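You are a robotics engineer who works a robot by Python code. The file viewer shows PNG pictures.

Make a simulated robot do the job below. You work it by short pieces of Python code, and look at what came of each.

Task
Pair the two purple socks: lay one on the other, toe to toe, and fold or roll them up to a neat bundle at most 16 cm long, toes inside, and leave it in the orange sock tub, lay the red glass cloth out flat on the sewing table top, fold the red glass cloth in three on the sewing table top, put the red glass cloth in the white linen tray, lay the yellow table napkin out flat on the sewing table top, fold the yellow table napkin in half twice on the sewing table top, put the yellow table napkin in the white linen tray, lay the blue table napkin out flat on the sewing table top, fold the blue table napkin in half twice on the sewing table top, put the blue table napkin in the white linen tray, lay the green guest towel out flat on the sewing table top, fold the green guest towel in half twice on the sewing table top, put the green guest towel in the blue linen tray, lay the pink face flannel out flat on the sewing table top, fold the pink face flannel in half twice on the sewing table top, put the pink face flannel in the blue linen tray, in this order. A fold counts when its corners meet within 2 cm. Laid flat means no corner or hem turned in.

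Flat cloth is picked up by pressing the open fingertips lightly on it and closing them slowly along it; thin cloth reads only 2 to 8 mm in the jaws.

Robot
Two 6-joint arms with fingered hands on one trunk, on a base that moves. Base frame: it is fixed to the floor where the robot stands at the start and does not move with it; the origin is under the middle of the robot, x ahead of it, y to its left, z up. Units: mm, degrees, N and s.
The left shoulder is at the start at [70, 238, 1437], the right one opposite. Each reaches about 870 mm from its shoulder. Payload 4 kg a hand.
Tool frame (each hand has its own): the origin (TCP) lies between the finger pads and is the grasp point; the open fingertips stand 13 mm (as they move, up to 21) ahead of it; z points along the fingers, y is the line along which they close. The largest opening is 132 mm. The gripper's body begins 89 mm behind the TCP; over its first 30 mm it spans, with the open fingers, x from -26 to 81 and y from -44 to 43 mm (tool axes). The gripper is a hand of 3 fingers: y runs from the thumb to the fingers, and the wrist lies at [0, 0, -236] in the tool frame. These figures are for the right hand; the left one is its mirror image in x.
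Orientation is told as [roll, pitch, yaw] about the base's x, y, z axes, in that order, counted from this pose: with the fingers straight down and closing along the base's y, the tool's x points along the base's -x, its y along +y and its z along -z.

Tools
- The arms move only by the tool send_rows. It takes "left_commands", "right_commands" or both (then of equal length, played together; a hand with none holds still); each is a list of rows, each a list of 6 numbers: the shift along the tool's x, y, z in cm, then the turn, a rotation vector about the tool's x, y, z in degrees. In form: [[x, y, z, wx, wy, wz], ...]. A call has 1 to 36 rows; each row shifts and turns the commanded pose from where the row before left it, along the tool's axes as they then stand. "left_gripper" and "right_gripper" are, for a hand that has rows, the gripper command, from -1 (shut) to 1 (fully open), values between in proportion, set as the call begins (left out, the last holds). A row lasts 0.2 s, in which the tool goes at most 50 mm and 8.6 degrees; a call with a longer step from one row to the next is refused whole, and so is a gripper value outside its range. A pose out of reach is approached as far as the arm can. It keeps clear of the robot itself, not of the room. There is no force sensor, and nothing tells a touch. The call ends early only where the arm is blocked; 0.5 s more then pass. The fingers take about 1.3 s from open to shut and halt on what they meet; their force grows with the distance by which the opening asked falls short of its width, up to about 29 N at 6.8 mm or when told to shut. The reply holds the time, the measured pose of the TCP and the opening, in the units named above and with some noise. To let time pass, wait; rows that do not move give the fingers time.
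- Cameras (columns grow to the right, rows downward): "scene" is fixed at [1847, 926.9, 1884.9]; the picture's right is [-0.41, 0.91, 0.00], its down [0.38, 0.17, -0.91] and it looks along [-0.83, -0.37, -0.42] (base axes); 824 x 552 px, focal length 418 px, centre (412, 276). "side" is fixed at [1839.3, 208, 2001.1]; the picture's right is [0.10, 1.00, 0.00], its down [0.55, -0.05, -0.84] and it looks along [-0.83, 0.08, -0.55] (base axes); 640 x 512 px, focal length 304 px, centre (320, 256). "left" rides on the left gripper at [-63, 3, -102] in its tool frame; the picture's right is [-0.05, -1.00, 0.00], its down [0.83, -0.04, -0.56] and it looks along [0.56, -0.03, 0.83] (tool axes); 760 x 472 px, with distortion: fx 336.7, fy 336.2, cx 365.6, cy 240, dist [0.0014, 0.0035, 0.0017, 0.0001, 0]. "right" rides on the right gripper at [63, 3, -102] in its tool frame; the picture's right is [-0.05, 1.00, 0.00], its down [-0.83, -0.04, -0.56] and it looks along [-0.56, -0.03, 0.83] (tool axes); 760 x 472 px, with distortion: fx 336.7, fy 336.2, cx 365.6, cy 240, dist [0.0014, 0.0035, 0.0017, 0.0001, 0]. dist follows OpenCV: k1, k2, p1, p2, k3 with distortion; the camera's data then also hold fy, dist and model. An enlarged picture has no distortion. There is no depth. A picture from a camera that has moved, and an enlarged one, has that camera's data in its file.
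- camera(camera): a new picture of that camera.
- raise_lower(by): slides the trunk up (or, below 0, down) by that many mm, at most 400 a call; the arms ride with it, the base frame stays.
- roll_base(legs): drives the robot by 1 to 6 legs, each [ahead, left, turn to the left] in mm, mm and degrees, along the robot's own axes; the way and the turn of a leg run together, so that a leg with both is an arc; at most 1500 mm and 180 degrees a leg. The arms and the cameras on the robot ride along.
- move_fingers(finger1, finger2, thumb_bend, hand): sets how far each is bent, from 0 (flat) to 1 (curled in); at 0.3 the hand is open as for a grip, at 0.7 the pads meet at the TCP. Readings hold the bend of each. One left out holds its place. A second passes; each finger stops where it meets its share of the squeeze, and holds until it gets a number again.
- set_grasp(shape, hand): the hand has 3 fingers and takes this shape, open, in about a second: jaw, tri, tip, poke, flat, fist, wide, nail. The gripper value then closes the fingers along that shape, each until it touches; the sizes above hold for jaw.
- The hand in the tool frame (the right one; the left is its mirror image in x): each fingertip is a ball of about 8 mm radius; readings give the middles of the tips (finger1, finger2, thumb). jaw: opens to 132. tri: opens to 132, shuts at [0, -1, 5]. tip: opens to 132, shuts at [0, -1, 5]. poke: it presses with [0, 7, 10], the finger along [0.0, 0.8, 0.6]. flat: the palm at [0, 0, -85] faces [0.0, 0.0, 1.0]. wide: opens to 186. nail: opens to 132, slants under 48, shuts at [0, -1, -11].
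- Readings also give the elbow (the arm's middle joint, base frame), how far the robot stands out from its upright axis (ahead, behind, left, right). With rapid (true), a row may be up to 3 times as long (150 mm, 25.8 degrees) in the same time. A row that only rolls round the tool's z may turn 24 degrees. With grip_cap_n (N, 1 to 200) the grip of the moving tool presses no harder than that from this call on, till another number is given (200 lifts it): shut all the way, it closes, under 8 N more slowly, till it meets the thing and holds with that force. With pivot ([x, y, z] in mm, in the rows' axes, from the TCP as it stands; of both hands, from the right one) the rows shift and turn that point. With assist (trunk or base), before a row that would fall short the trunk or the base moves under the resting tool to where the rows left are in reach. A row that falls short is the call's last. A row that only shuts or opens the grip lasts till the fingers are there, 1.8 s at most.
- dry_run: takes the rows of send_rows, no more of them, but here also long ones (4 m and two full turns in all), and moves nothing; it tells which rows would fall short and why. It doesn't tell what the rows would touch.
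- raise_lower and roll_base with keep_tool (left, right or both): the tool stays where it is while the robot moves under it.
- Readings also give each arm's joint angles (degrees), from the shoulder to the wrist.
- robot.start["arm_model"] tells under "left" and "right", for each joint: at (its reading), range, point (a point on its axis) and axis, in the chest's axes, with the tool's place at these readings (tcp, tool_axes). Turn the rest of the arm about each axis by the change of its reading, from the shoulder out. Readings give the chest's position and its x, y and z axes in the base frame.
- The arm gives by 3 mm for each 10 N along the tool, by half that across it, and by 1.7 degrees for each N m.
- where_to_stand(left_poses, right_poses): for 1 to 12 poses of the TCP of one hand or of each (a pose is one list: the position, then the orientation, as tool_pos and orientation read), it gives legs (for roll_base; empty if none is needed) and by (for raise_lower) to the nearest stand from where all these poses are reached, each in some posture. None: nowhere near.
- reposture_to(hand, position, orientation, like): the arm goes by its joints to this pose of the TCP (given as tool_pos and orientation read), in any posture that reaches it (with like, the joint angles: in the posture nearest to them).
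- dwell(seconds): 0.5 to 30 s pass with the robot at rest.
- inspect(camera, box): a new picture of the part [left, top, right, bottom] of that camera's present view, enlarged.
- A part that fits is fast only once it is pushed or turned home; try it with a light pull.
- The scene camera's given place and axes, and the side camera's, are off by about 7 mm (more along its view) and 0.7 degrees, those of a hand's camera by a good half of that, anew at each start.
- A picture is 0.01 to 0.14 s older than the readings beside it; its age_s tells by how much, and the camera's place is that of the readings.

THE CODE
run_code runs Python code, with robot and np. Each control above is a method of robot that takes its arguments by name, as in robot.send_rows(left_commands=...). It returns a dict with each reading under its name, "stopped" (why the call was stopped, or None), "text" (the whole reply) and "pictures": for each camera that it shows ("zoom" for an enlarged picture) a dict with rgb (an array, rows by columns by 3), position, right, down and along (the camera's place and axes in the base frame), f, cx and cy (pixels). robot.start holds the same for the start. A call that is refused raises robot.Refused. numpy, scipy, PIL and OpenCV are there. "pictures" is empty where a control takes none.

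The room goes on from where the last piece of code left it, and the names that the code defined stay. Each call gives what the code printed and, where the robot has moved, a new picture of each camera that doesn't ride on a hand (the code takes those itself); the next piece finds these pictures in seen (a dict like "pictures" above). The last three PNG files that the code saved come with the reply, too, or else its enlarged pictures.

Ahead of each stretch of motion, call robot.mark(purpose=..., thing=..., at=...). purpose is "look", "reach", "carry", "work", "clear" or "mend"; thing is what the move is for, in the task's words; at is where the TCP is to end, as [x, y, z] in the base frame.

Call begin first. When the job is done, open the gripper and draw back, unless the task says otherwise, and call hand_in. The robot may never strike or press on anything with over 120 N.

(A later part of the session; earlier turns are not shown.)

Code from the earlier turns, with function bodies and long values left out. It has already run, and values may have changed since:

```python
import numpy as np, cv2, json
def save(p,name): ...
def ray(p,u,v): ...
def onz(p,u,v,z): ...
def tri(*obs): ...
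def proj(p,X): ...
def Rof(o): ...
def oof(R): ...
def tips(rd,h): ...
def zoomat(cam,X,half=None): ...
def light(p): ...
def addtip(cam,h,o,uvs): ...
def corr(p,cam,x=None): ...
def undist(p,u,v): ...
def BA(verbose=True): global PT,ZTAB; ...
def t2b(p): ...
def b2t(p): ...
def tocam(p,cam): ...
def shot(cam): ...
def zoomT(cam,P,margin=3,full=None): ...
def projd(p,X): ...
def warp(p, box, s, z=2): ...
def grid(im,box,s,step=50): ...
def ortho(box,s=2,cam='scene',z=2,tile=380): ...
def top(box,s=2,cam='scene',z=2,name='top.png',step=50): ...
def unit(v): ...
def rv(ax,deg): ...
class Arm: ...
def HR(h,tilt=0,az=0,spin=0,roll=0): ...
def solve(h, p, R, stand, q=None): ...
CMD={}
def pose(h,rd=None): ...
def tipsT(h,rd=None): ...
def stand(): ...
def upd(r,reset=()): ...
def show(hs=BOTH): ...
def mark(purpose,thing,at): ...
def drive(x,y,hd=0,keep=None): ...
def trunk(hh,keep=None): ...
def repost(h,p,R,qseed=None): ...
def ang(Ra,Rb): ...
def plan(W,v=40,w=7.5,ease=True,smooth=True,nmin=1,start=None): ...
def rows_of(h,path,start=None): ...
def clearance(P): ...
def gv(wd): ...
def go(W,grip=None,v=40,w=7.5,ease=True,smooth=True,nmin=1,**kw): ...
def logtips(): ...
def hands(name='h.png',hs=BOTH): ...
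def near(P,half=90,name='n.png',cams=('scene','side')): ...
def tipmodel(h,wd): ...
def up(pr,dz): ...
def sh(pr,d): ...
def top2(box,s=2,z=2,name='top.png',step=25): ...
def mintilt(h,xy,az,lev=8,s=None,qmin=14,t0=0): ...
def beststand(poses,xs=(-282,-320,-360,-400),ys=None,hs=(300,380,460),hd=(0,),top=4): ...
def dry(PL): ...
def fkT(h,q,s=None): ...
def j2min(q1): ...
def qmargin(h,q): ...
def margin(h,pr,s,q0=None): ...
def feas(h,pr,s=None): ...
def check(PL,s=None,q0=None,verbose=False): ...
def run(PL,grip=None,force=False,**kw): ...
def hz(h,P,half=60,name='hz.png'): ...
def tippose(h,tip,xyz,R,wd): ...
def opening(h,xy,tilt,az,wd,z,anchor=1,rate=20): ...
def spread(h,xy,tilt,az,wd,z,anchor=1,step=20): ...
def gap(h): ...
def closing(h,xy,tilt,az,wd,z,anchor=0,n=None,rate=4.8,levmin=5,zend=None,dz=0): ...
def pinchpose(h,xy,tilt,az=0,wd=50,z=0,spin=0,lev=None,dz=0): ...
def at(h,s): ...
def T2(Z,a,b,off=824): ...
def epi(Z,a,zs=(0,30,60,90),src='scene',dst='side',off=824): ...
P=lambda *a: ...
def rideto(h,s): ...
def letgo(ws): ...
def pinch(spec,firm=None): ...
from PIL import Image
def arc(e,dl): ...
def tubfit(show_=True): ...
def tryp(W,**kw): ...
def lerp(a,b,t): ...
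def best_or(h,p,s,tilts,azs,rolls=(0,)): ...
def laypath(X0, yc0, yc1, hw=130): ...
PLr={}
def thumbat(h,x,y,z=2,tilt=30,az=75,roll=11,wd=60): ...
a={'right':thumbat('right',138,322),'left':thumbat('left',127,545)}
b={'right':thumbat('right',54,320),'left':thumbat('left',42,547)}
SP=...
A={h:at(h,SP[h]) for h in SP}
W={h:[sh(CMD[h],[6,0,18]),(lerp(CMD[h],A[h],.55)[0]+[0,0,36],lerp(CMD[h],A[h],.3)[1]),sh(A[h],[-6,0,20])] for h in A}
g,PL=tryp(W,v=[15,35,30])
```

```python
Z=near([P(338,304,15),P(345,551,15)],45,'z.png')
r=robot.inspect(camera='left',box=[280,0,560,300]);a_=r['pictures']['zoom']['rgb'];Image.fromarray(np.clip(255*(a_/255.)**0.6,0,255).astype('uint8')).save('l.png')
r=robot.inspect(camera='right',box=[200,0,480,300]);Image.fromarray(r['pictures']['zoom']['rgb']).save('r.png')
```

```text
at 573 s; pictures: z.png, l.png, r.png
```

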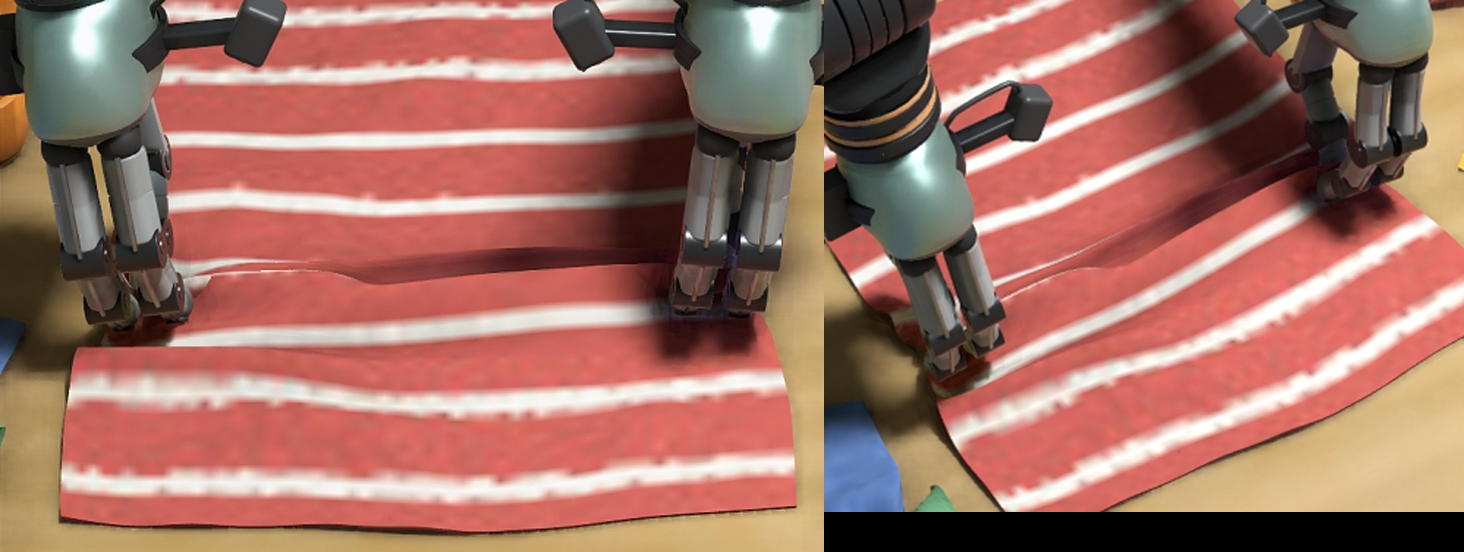

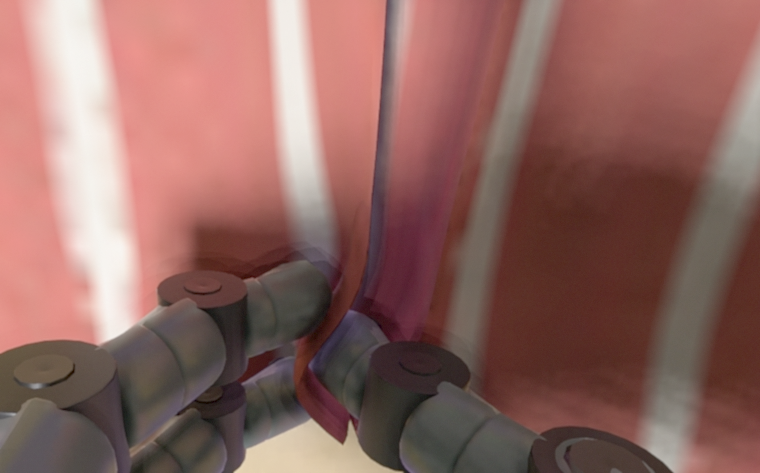

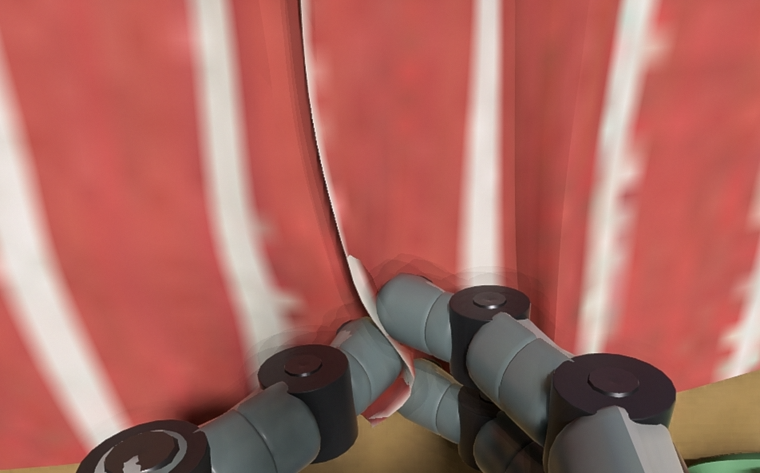

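```python
def handtop(h,box,s=3,z=2,step=10,gam=1.0):
    r=robot.inspect(camera=h,box=[0,0,760,472]);p=tocam(r['pictures']['zoom'],h)
    w=warp(p,box,s,z)
    if gam!=1: w=np.clip(255*(w/255.)**gam,0,255).astype('uint8')
    return grid(w,box,s,step)
box=(280,400,470,590)
ims=[handtop('left',box,4,z,gam=.6) for z in (2,22)]+[grid(ortho(box,4,'scene',22),box,4,10)]
Image.fromarray(np.hstack(ims)).save('l.png')
box=(280,400,275,395)
ims=[handtop('right',box,4,z) for z in (2,22)]+[grid(ortho(box,4,'scene',22),box,4,10)]
Image.fromarray(np.hstack(ims)).save('r.png')
```

```text
at 573 s; pictures: l.png, r.png
```

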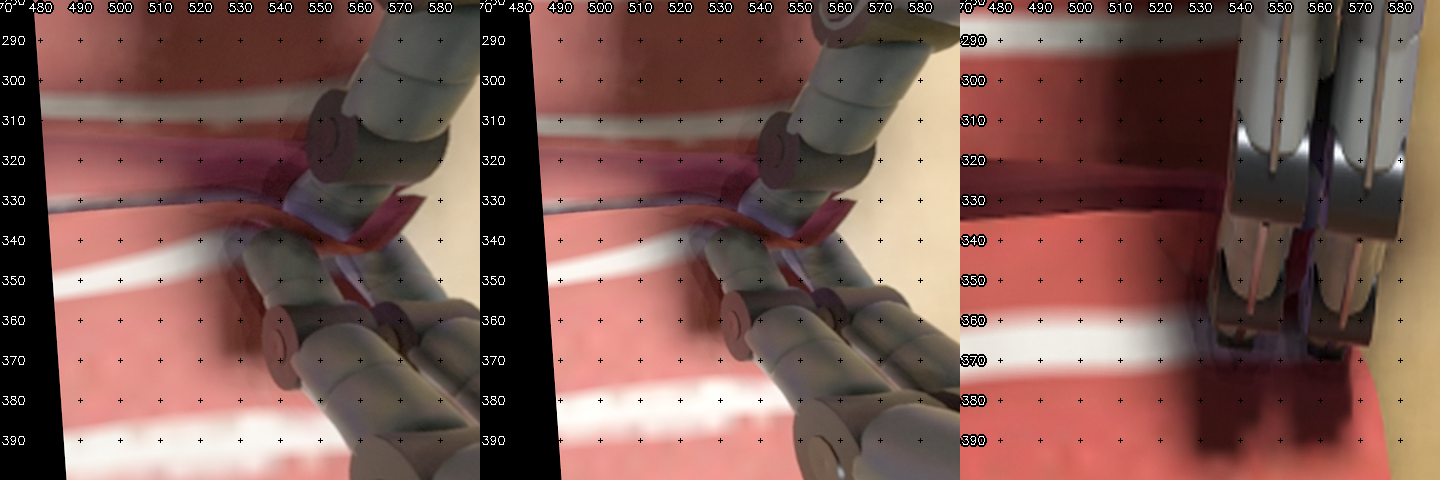

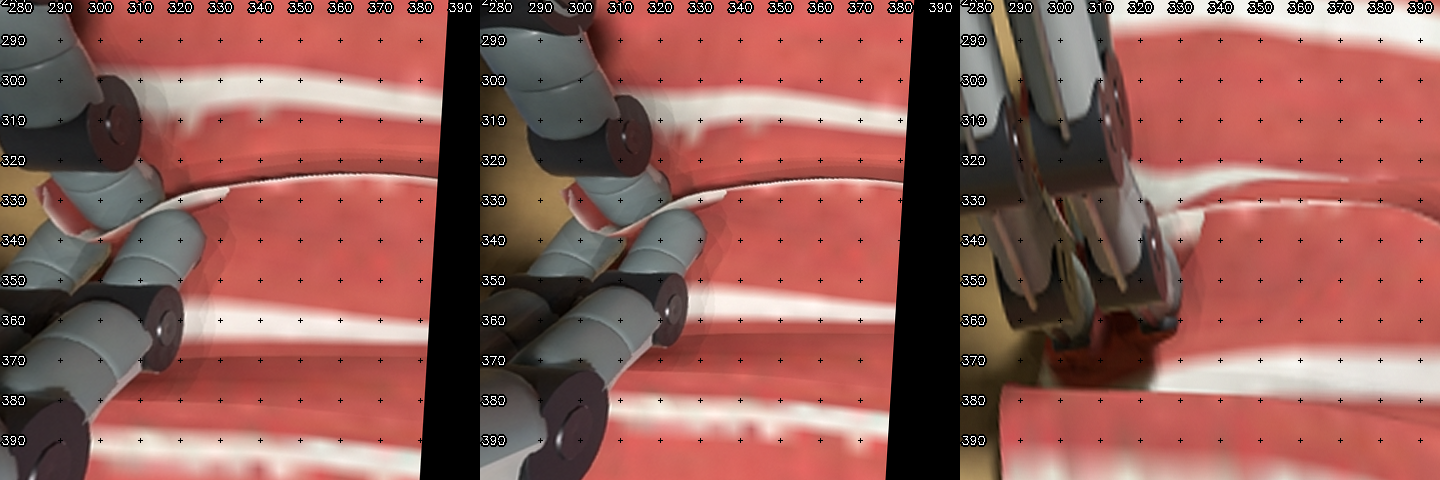

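```python
s=stand()
for p in ([404,320],[468,320]):
    out=[]
    for t in (15,20,25,30,35):
        for az in (40,50,60,70,80):
            m=min(margin('right',thumbat('right',p[0],p[1],2,t,az,12,44),s),margin('left',thumbat('left',p[0]-4,548,2,t,az,12,44),s))
            out.append((round(float(m),1),t,az))
    print(p,[o for o in sorted(out,key=lambda o:(-o[2],o[1])) if o[0]>9][:8])
```

```text
[404, 320] [(12.8, 15, 80), (14.1, 20, 80), (14.4, 25, 80), (13.9, 30, 80), (12.4, 35, 80), (17.2, 15, 70), (19.6, 20, 70), (21.1, 25, 70)]
[468, 320] [(11.1, 35, 50), (14.0, 30, 40), (18.4, 35, 40)]
at 573 s; pictures: none, as the robot has not moved
```

```python
a={'right':thumbat('right',406,322,1.5,25,54,12,44),'left':thumbat('left',402,545,1.5,25,54,12,44)}
b={'right':thumbat('right',470,321,1.5,34,45,12,44),'left':thumbat('left',464,546,1.5,34,45,12,44)}
W={h:[up(CMD[h],4),sh(CMD[h],[4,0,36]),(lerp(CMD[h],a[h],.7)[0]+[0,0,40],lerp(CMD[h],a[h],.7)[1]),up(a[h],14),a[h]] for h in a}
g,PL=tryp(W,v=[3,15,30,25,6])
print(g,len(PL['left']))
if g:
    mark('mend','red glass cloth',b['right'][0]);run(PL,grip={'left':44,'right':44},grip_cap_n=200);show(['left','right'])
    g,PL=tryp({h:[b[h]] for h in b},v=9)
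    if g: run(PL)
    show(['left','right'])
    top2((0,600,220,640),1.6,2,'a.png')
```

```text
True 12
left tcp [427.4 561.2  21.5] err [ 2.5 -2.5  1.9] ang 0.6 w 44.2 tipz [20.7  9.6  4. ] q [ 44.  -6.  57.   8. -77.  37.]
right tcp [428.6 302.5  23.3] err [-0.3 -0.7  3.7] ang 0.3 w 44.0 tipz [21.7 11.6  5.6] q [ 45.  -6.  57.   9. -77.  36.]
stand [-296.9  435.6    0.2  403.8] t 576.3
left tcp [484.3 565.6  21. ] err [ 0.9 -3.   1.7] ang 0.7 w 44.4 tipz [22.   7.8  3.8] q [ 54.  -4.  37.  15. -59.  40.]
right tcp [489.5 297.   23.9] err [ 0.2 -1.4  4.6] ang 0.5 w 44.6 tipz [24.4 11.   7. ] q [ 54.  -3.  36.  16. -58.  39.]
stand [-297.1  435.6    0.2  403.6] t 578.4
at 578 s; pictures: scene, side, a.png
```

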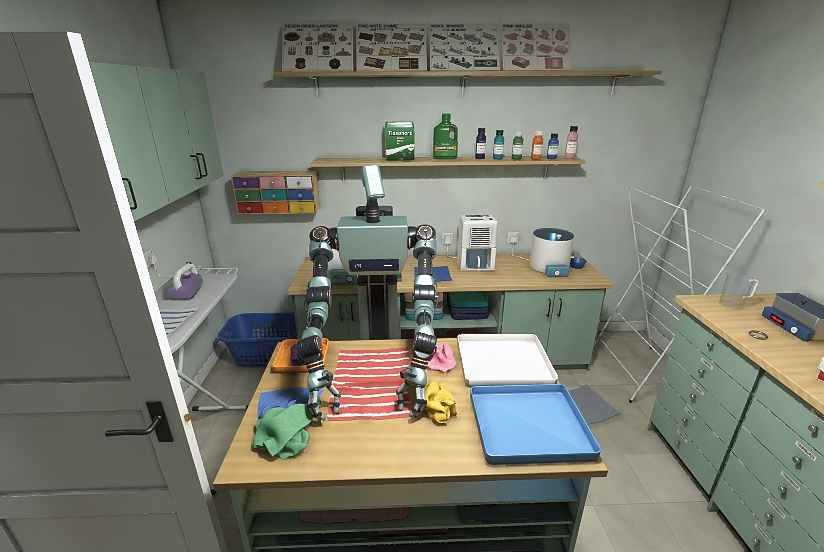

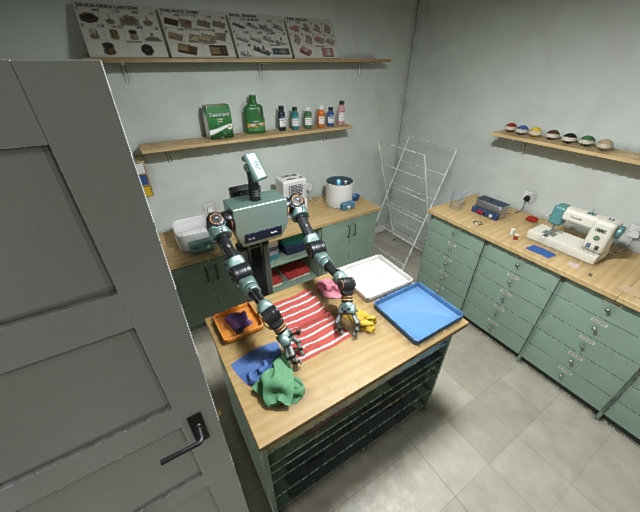

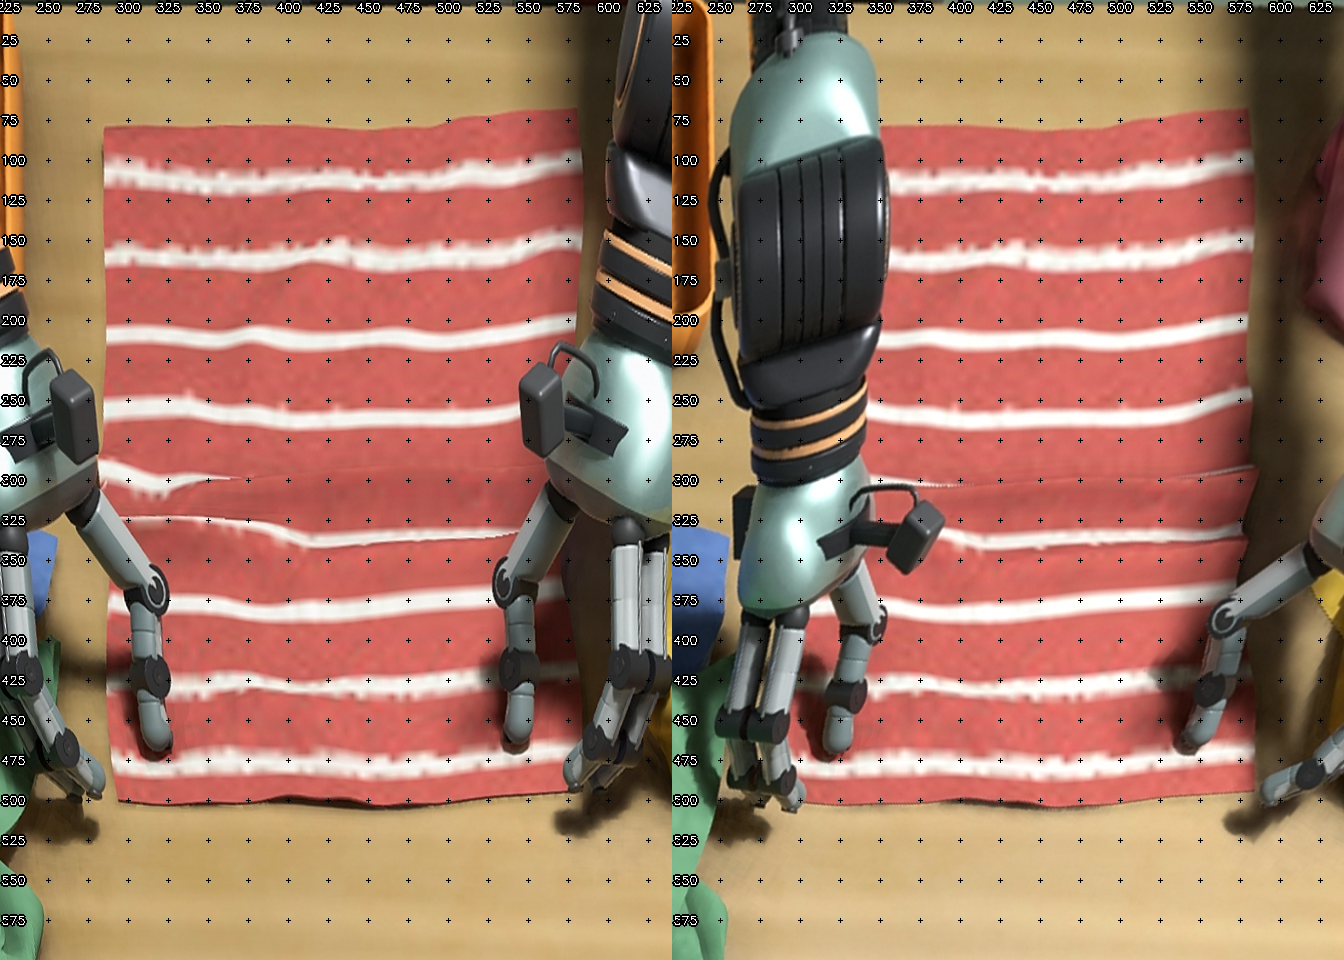

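```python
b={'right':thumbat('right',504,321,2,43,30,12,44),'left':thumbat('left',497,546,2,43,30,12,44)}
print([round(float(margin(h,b[h],stand())),1) for h in b])
g,PL=tryp({h:[b[h]] for h in b},v=9)
if g: run(PL)
show(['left','right'])
top2((0,600,220,640),1.6,2,'a.png')
```

```text
[12.7, 15.2]
left tcp [511.3 571.1  21.7] err [ 1.8 -2.   2.3] ang 0.6 w 43.2 tipz [24.6  7.6  4.8] q [ 51.  -5.  38.  10. -47.  54.]
right tcp [516.4 292.4  22.4] err [-0.  -1.5  3. ] ang 0.6 w 43.0 tipz [24.9  8.6  5.1] q [ 52.  -4.  37.  11. -45.  53.]
stand [-295.7  434.     0.2  403.3] t 579.7
at 580 s; pictures: scene, side, a.png
```

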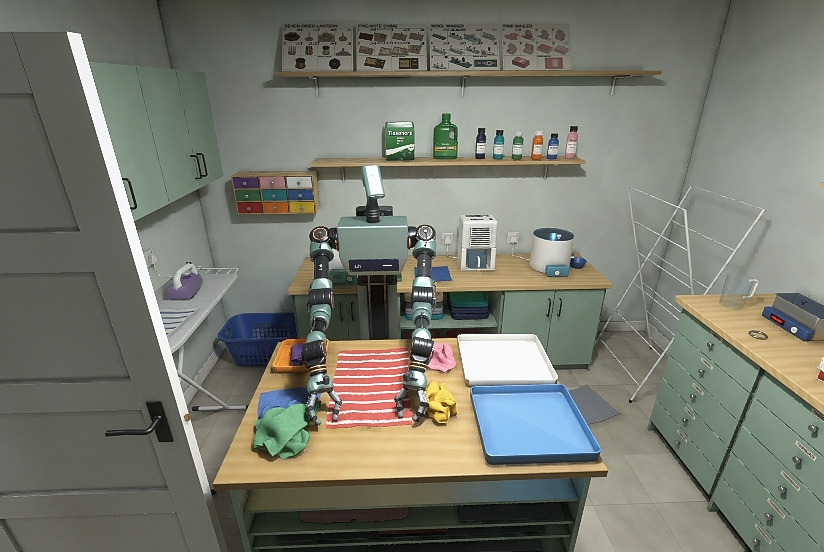

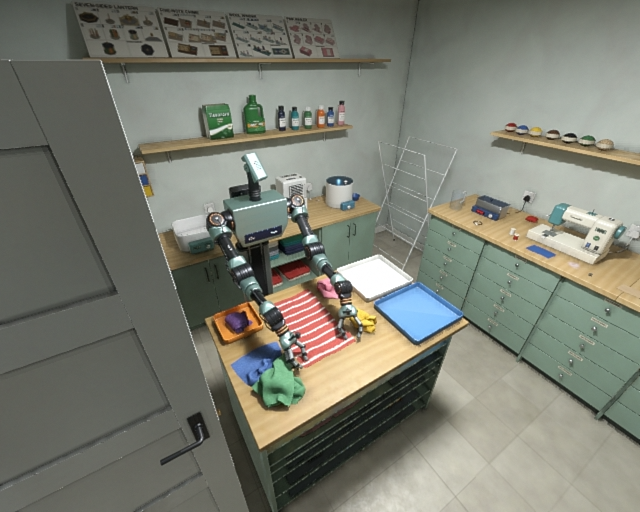

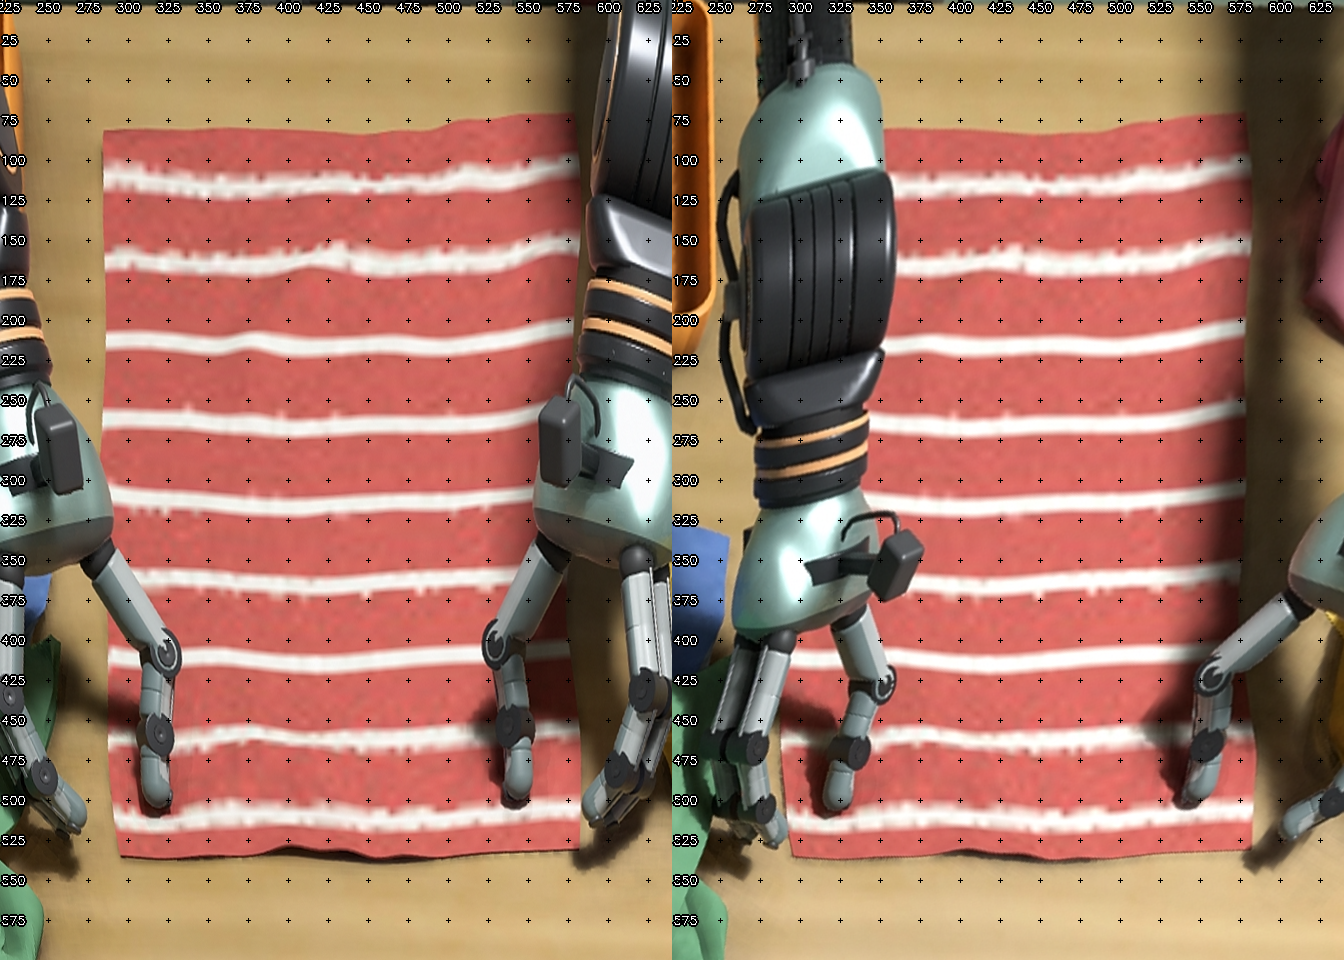

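```python
SP={'right':dict(xy=(397,310),tilt=14,az=85,wd=48,z=1.5,anchor=-1),'left':dict(xy=(391,553),tilt=14,az=85,wd=48,z=1.0,anchor=-1)}
A={h:at(h,SP[h]) for h in SP}
print([round(float(margin(h,closing(h,**SP[h])[-1],stand())),1) for h in SP])
W={h:[sh(CMD[h],[-4,0,16]),(lerp(CMD[h],A[h],.55)[0]+[0,0,34],lerp(CMD[h],A[h],.55)[1]),sh(A[h],[4,0,20])] for h in A}
g,PL=tryp(W,v=[15,35,30])
print(g,len(PL['left']))
if g:
    mark('reach','red glass cloth',A['right'][0]);run(PL,grip={'left':48,'right':48})
    upd(robot.dwell(seconds=1.0))
    run(plan({h:[up(A[h],7),A[h]] for h in A},v=[12,4]));show(['left','right']);print(tipsT('left'),tipsT('right'))
    top2((300,480,220,640),1.6,2,'b.png')
    pinch(SP);show(['left','right'])
    top2((0,600,220,640),1.6,2,'a.png')
    hands(name='h.png')
```

```text
[12.9, 14.9]
True 10
left tcp [391.  552.9  18.2] err [-0.1 -1.2  3.3] ang 0.5 w 48.1 tipz [10.5  4.3  4.6] q [ 57.  -6.  37.  10. -88.  10.]
right tcp [396.5 309.5  18.8] err [-0.6  0.6  3.4] ang 0.5 w 47.7 tipz [11.6  5.1  4.6] q [ 58.  -5.  34.  11. -87.   9.]
stand [-295.6  435.     0.2  403.9] t 585.0
[[424.5 543.8  18.5]
 [422.  566.5  12.3]
 [358.  549.5  12.6]] [[429.9 319.4  19.6]
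 [427.9 295.6  13.1]
 [365.1 313.1  12.6]]
gaps {'right': array([10.1, 11.2]), 'left': array([ 0.3, 10.8])}
left tcp [415.5 554.5  17.6] err [ 1.  -1.7  1.7] ang 0.4 w 0.0 tipz [10.4  2.9  4.6] q [ 56.  -6.  38.   9. -82.   8.]
right tcp [422.1 306.9  18.4] err [1.5 0.  2. ] ang 0.4 w 0.1 tipz [8.6 3.6 5.5] q [ 58.  -5.  34.  10. -81.   7.]
stand [-295.9  435.6    0.2  402.3] t 588.5
at 589 s; pictures: scene, side, b.png, a.png, h.png
```

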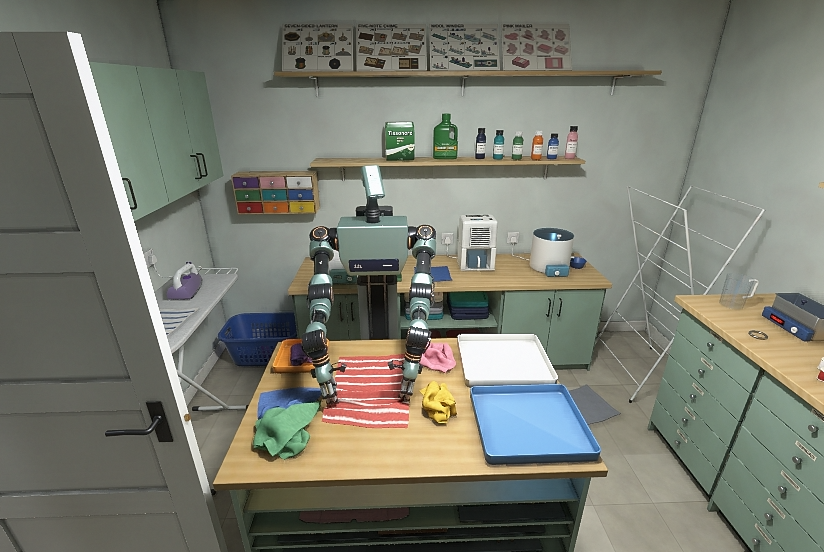

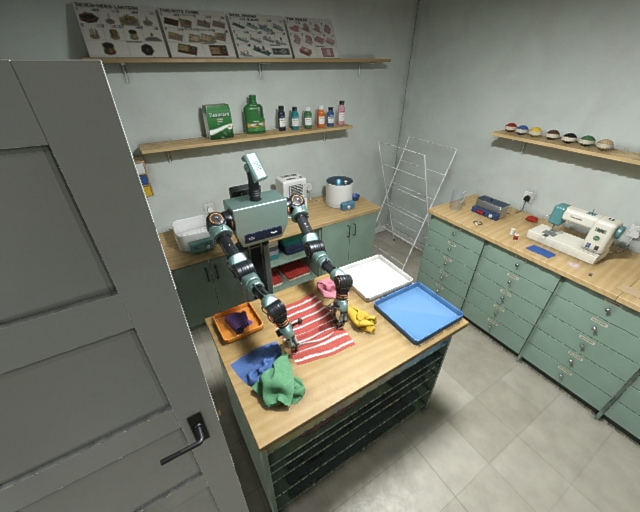

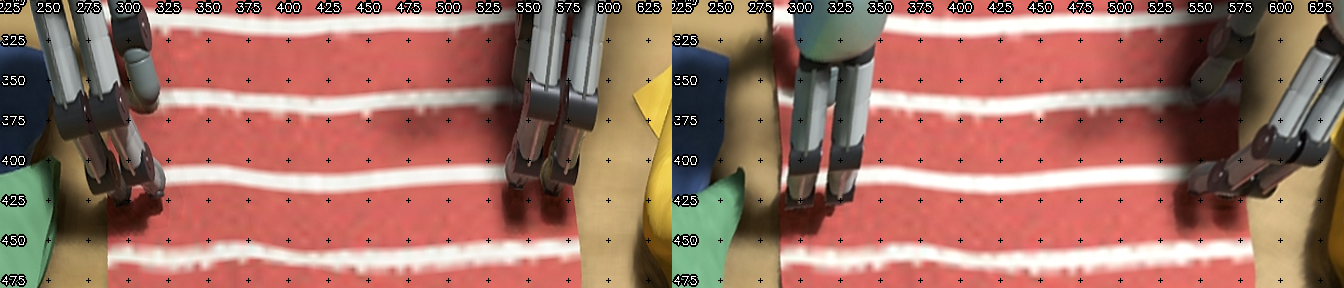

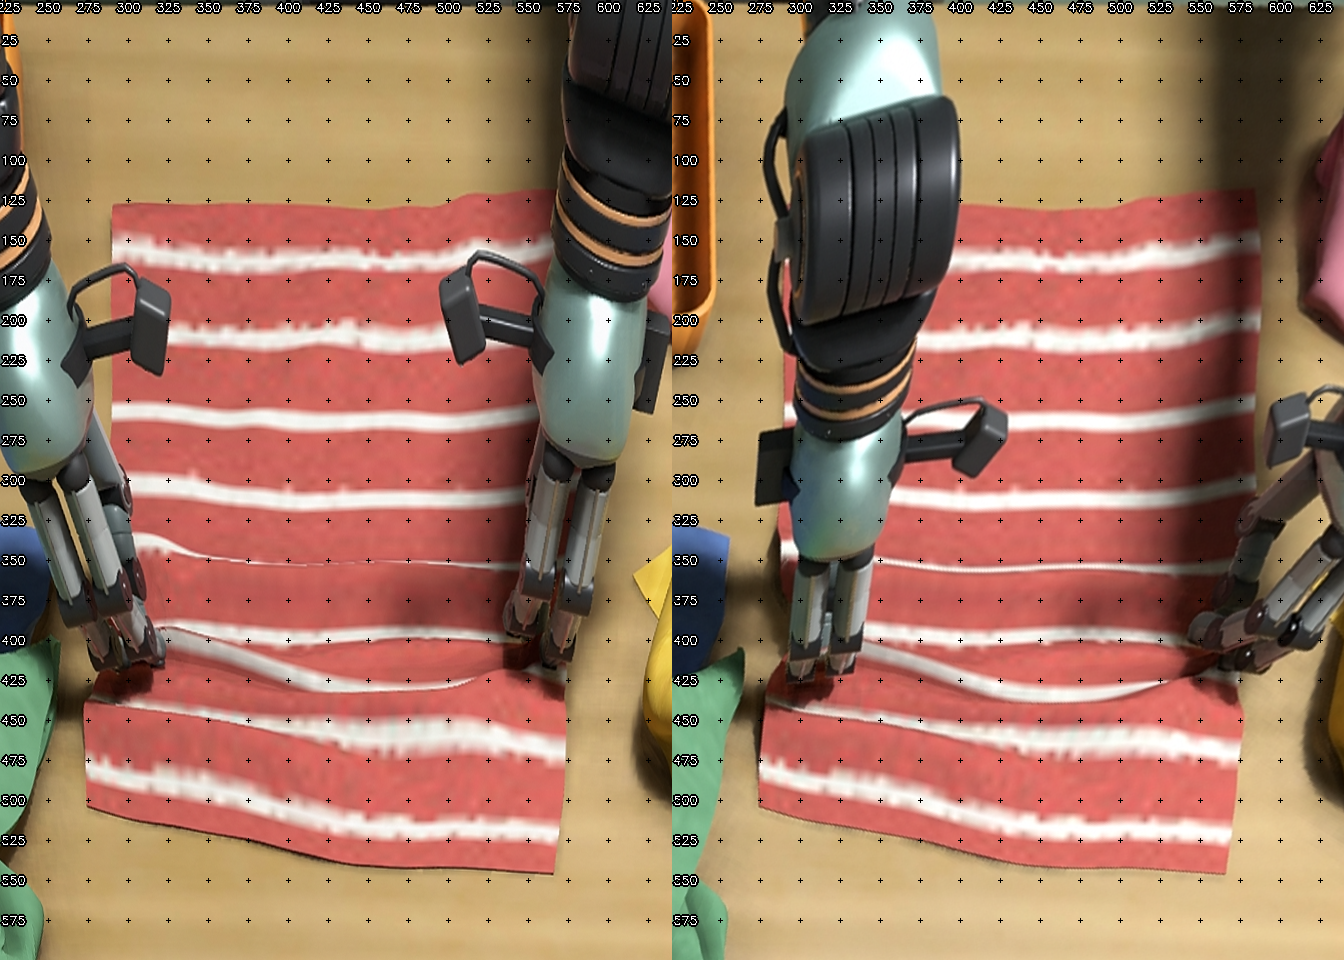

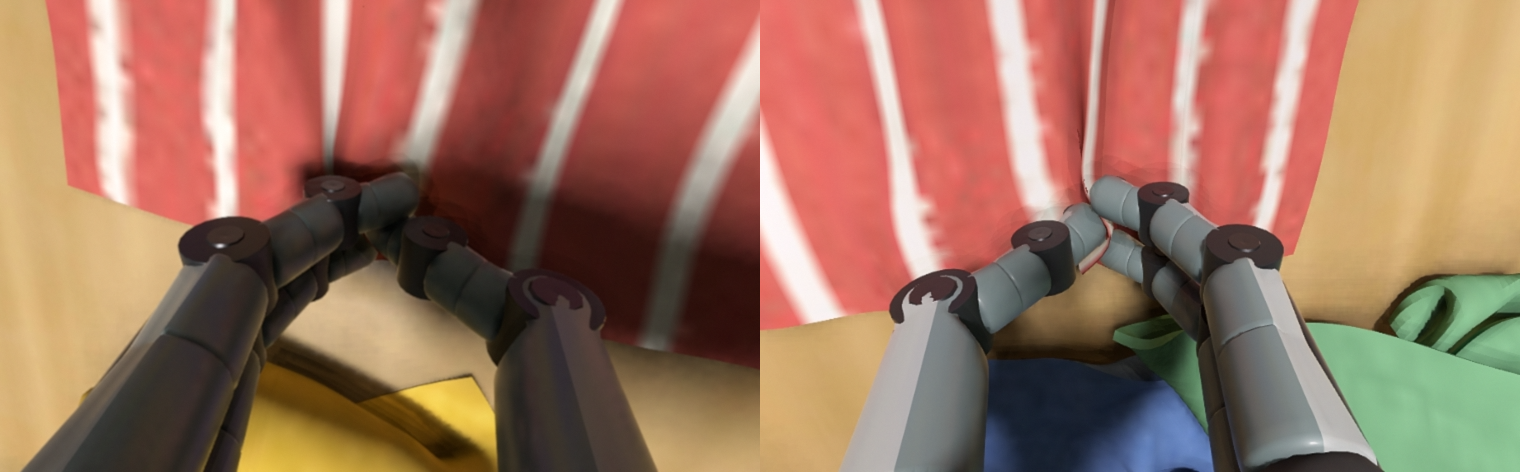

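```python
a={'right':thumbat('right',152,324),'left':thumbat('left',142,550)}
b={'right':thumbat('right',56,320),'left':thumbat('left',48,548)}
W={h:[up(CMD[h],4),up(CMD[h],36),(lerp(CMD[h],a[h],.55)[0]+[0,0,44],lerp(CMD[h],a[h],.8)[1]),sh(a[h],[8,0,18]),a[h]] for h in a}
g,PL=tryp(W,v=[3,15,38,28,6])
print(g,len(PL['left']),[round(float(margin(h,b[h],stand())),1) for h in b])
if g:
    mark('mend','red glass cloth',b['right'][0]);run(PL,grip={'left':60,'right':60},grip_cap_n=200);show(['left','right'])
    g,PL=tryp({h:[b[h]] for h in b},v=10)
    if g: run(PL)
    show(['left','right'])
    top2((0,600,220,640),1.6,2,'a.png')
```

```text
True 16 [6.8, 6.3]
left tcp [178.5 559.3  23.9] err [ 0.8 -2.4  3. ] ang 0.5 w 58.9 tipz [24.5 12.8  5.8] q [   4.   -2.  117.   25. -102.   21.]
right tcp [187.5 313.   23.6] err [-0.3  0.8  2.7] ang 0.2 w 58.6 tipz [24.5 12.8  4.3] q [   6.   -3.  116.   24. -102.   21.]
stand [-297.7  434.8    0.2  403.1] t 592.2
left tcp [ 86.1 558.8  23.5] err [ 2.3 -0.9  2.6] ang 0.5 w 61.0 tipz [24.1 12.4  4.6] q [ -12.   -4.  134.   24. -103.   20.]
right tcp [ 93.2 309.7  23. ] err [1.4 1.4 2.1] ang 0.5 w 61.2 tipz [24.1 12.3  3.4] q [ -11.   -3.  133.   25. -102.   21.]
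stand [-297.1  435.1    0.2  402.9] t 594.9
at 595 s; pictures: scene, side, a.png
```

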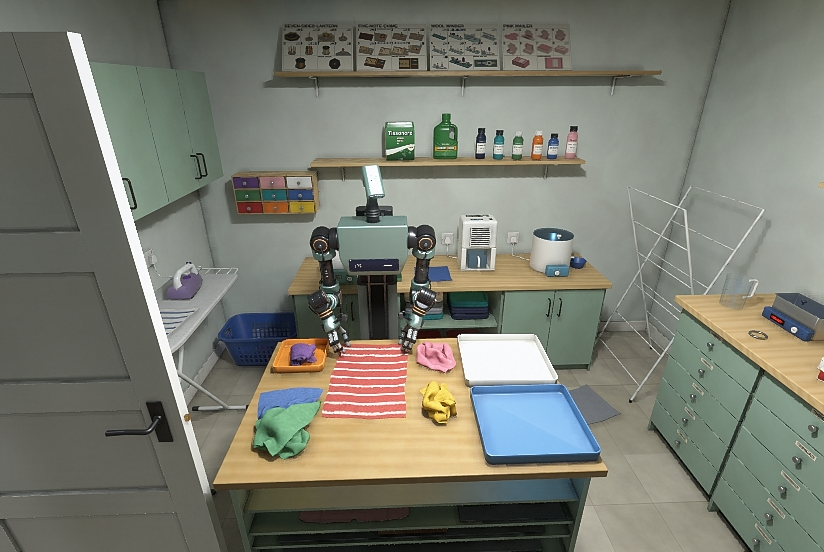

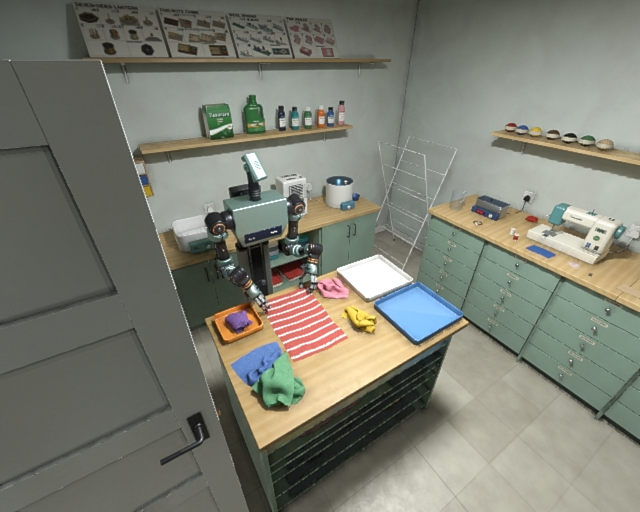

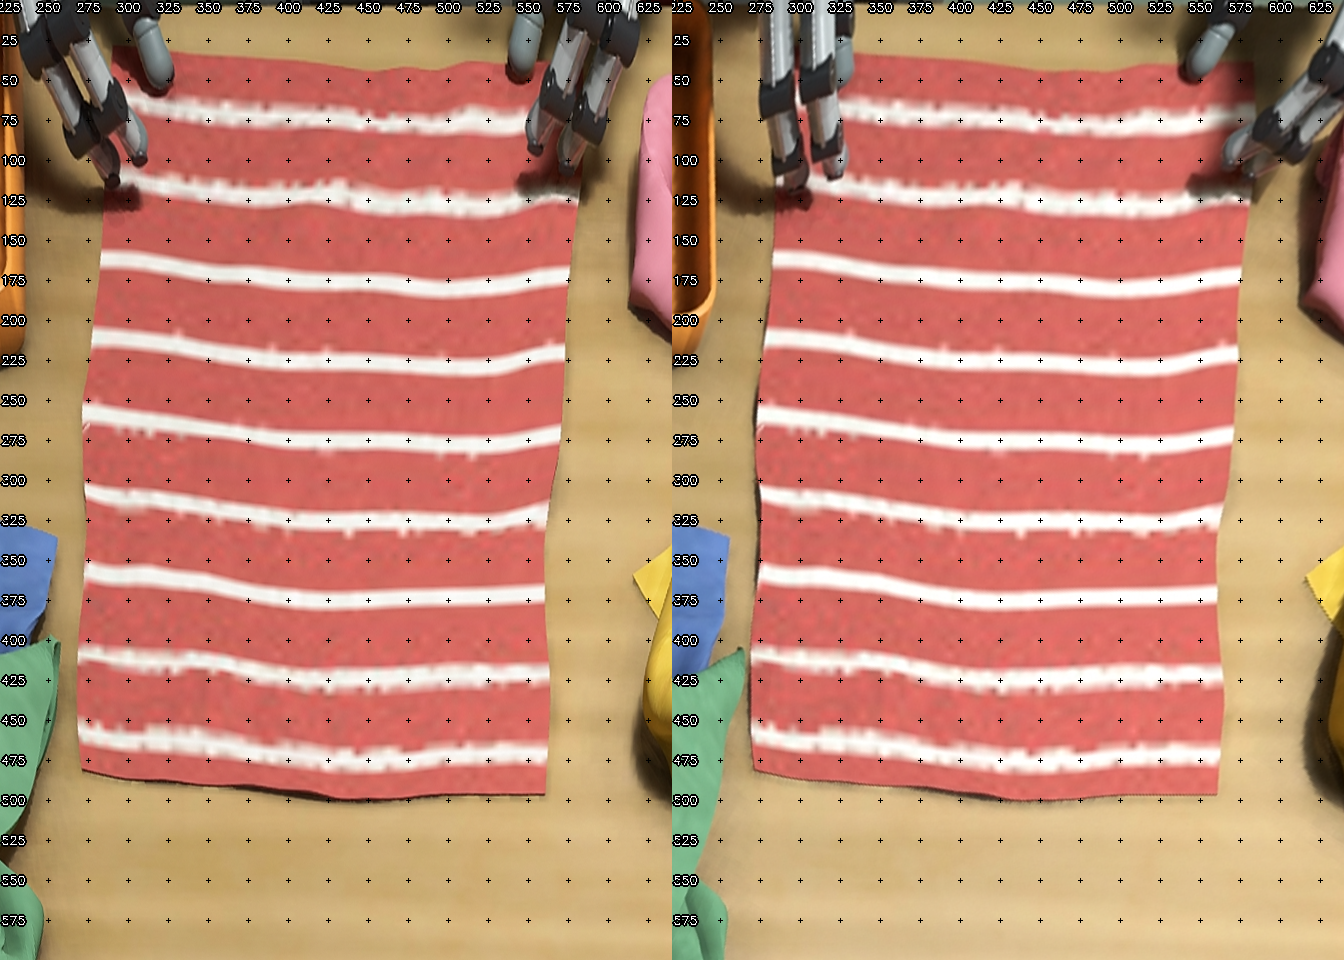

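```python
def stage(S,w1,anchor,dz=None,z=None,rate=4.8,cap=7):
    """slow partial closing from S[h]['wd'] to w1; updates the specs"""
    n=max(int(np.ceil(abs(s['wd']-w1)/rate)) for s in S.values())+1;PL={}
    for h,s in S.items():
        R=HR(h,s['tilt'],s['az']);yv=R[:2,1]/np.linalg.norm(R[:2,1]);L=[]
        d0=s.get('dz',0);d1=d0 if dz is None else dz;z0=s['z'];z1=z0 if z is None else z
        for i in range(n):
            wi=max(s['wd']-rate*(i+1),w1);f=min(1,(i+1)/2);ff=(i+1)/n
            c=np.array(s['xy'],float)-anchor*yv*(s['wd']-wi)/2
            L.append(pinchpose(h,c,s['tilt'],s['az'],z=z0+(z1-z0)*ff,lev=max(wi,5),dz=(d0+(d1-d0)*f)*min(1,0.25+wi/30)))
        PL[h]=L;s.update(xy=tuple(c),wd=w1,dz=d1,z=z1)
    run(PL,grip={h:w1 for h in S},grip_cap_n=cap)
def firm(hs):
    run({h:[CMD[h]]*2 for h in hs},grip={h:0 for h in hs},grip_cap_n=200);print('gaps',{h:gap(h) for h in hs})
SP={'right':dict(xy=(345.5,295),tilt=8,az=87,wd=72,z=1.5),'left':dict(xy=(358.5,538),tilt=8,az=92,wd=72,z=1.0)}
A={h:at(h,SP[h]) for h in SP}
W={h:[sh(CMD[h],[6,0,18]),(lerp(CMD[h],A[h],.55)[0]+[0,0,36],lerp(CMD[h],A[h],.3)[1]),sh(A[h],[-6,0,20])] for h in A}
g,PL=tryp(W,v=[15,35,30])
print(g,len(PL['left']))
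if g:
    mark('reach','red glass cloth',A['right'][0]);run(PL,grip={'left':72,'right':72})
    upd(robot.dwell(seconds=0.8))
    run(plan({h:[up(A[h],7),A[h]] for h in A},v=[12,4]));show(['left','right']);print(tipsT('left'),tipsT('right'))
    stage(SP,28,-1);show(['left','right'])
    top2((0,600,220,640),1.6,2,'a.png')
    hands(name='h.png')
```

```text
True 11
left tcp [359.5 536.5  15.8] err [ 0.6 -2.1  1.4] ang 0.5 w 59.9 tipz [5.7 2.7 4. ] q [ 52. -10.  46.   2. -96.   6.]
right tcp [344.9 294.1  16.2] err [-0.9 -0.2  1.3] ang 0.3 w 71.8 tipz [6.3 2.5 3.2] q [  46.   -7.   58.    3. -101.    9.]
stand [-296.   435.1    0.2  402.9] t 600.4
[[395.3 521.8  13.7]
 [396.3 546.9  10.7]
 [319.9 537.3  12. ]] [[389.6 304.4  14.3]
 [388.1 279.6  10.5]
 [300.  298.   11.2]]
left tcp [382.1 535.4  17.2] err [ 1.4 -2.4  2.8] ang 0.4 w 24.4 tipz [6.9 4.  5.9] q [ 58. -10.  35.   3. -89.   6.]
right tcp [367.2 293.9  16.6] err [-0.5  0.7  1.7] ang 0.2 w 21.9 tipz [5.8 3.5 4.5] q [ 50.  -7.  50.   3. -96.   8.]
stand [-296.1  435.2    0.2  402.8] t 603.4
at 603 s; pictures: scene, side, a.png, h.png
```

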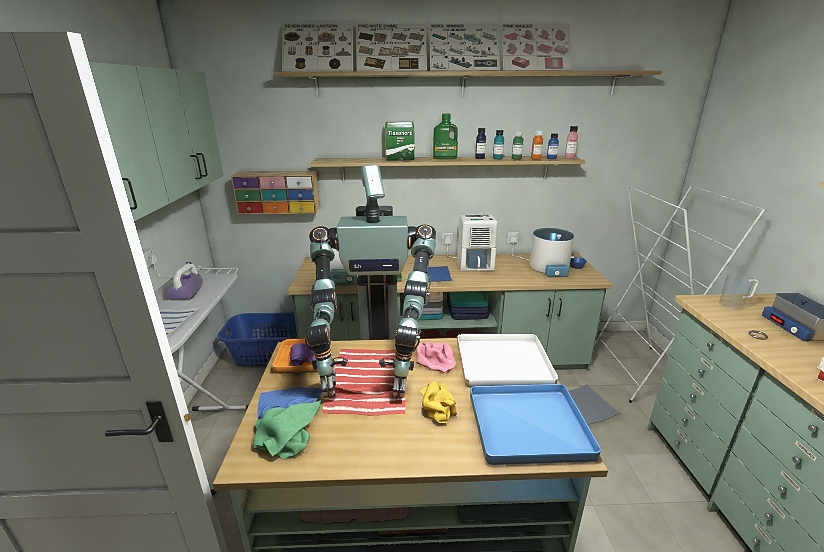

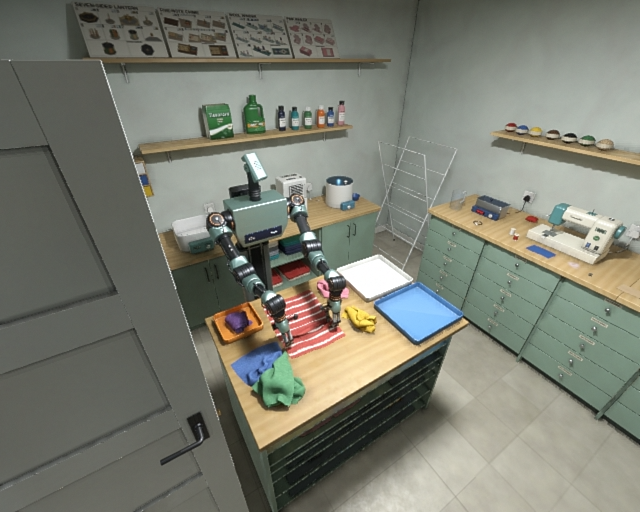

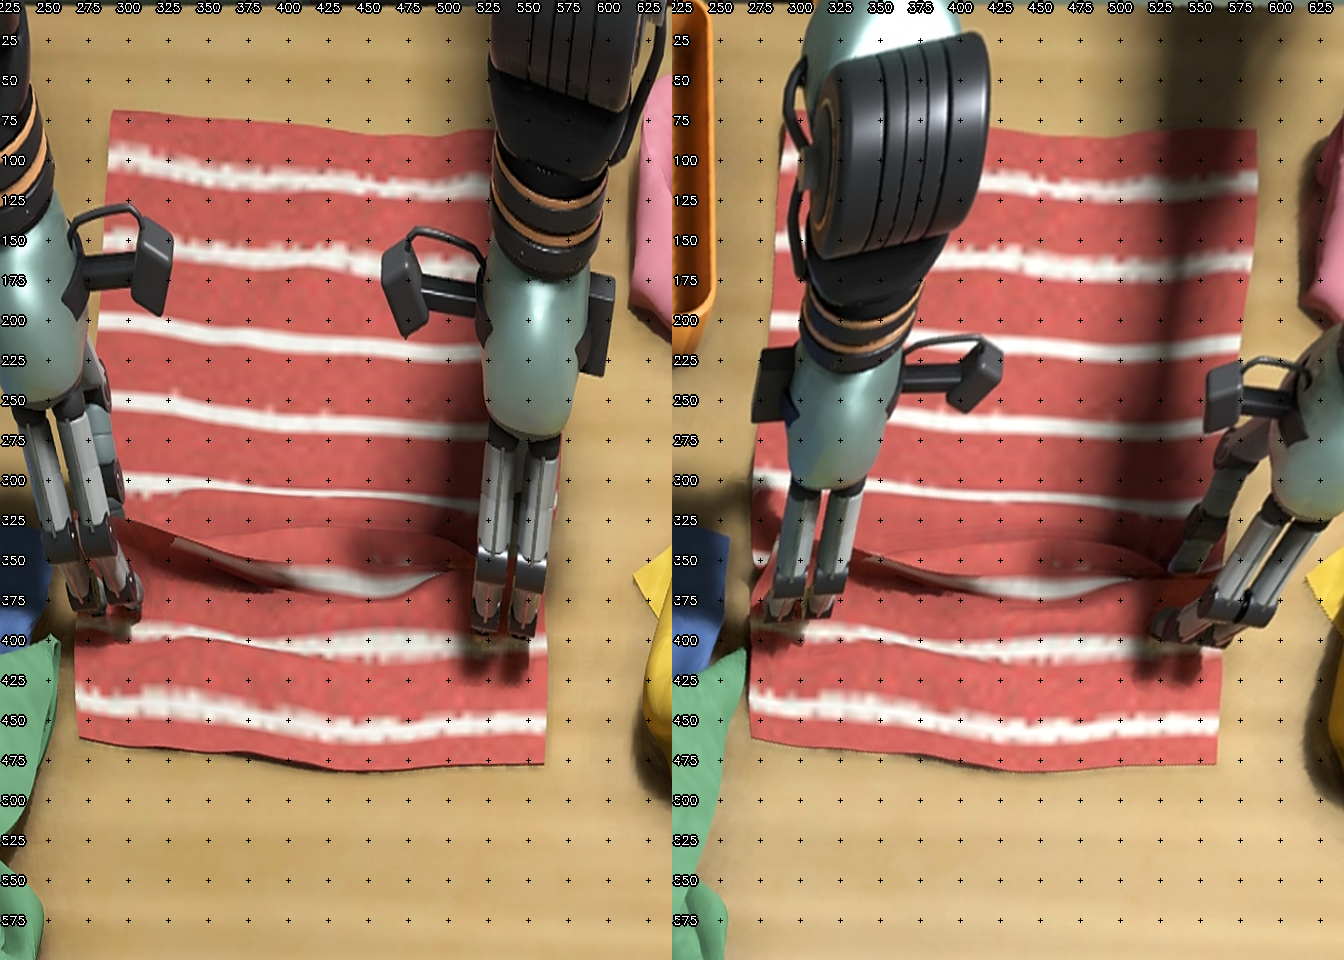

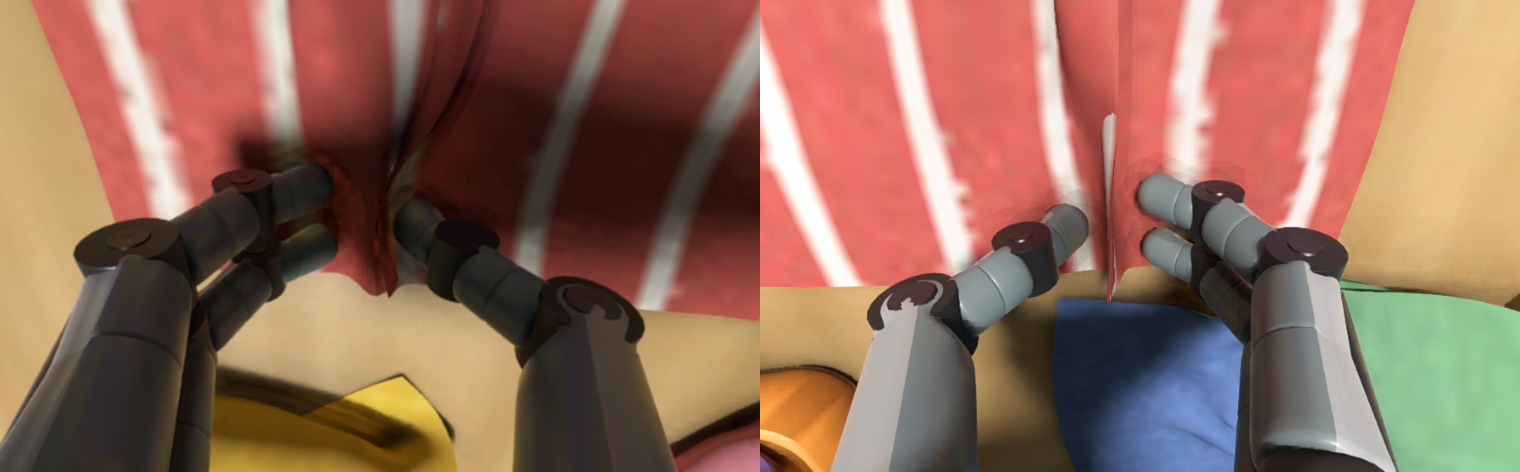

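```python
for s in SP.values(): s['wd']=24
mark('mend','red glass cloth',P(400,295,16))
for w1 in (46,68,88):
    stage(SP,w1,+1,rate=22,cap=200)
show(['left','right'])
top2((0,600,220,640),1.6,2,'a.png')
hands(name='h.png')
```

```text
left rows 2 ikerr 2.4 clear 194 maxdq 20 min|q5| 80 margins [102.  12.   5. 160.  35. 166.] q [ 68.  -9.  15.   4. -80.   6.]
Traceback (most recent call last):
  File "code234", line 4, in <module>
    stage(SP,w1,+1,rate=22,cap=200)
    ~~~~~^^^^^^^^^^^^^^^^^^^^^^^^^^
  File "code233", line 12, in stage
    run(PL,grip={h:w1 for h in S},grip_cap_n=cap)
    ~~~^^^^^^^^^^^^^^^^^^^^^^^^^^^^^^^^^^^^^^^^^^
  File "code33", line 30, in run
    assert ok,'path fails my check'
           ^^
AssertionError: path fails my check
at 603 s; pictures: none, as the robot has not moved
```

```python
SP={'right':dict(xy=(367.5,293.8),tilt=8,az=87,wd=24,z=1.5),'left':dict(xy=(380.5,537.2),tilt=8,az=92,wd=24,z=1.0)}
for w1 in (46,68,90):
    stage(SP,w1,0,rate=22,cap=200)
show(['left','right'])
top2((0,600,220,640),1.6,2,'a.png')
hands(name='h.png')
```

```text
left tcp [386.3 534.8  15.2] err [ 5.4 -3.   0.8] ang 0.4 w 89.5 tipz [4.7 1.9 3.1] q [ 62. -10.  28.   4. -87.   6.]
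right tcp [369.6 293.2  15.8] err [1.8 0.1 0.9] ang 0.3 w 92.0 tipz [5.1 2.6 2.8] q [ 52.  -6.  47.   4. -96.   8.]
stand [-294.1  436.3    0.2  402.3] t 606.7
at 607 s; pictures: scene, side, a.png, h.png
```

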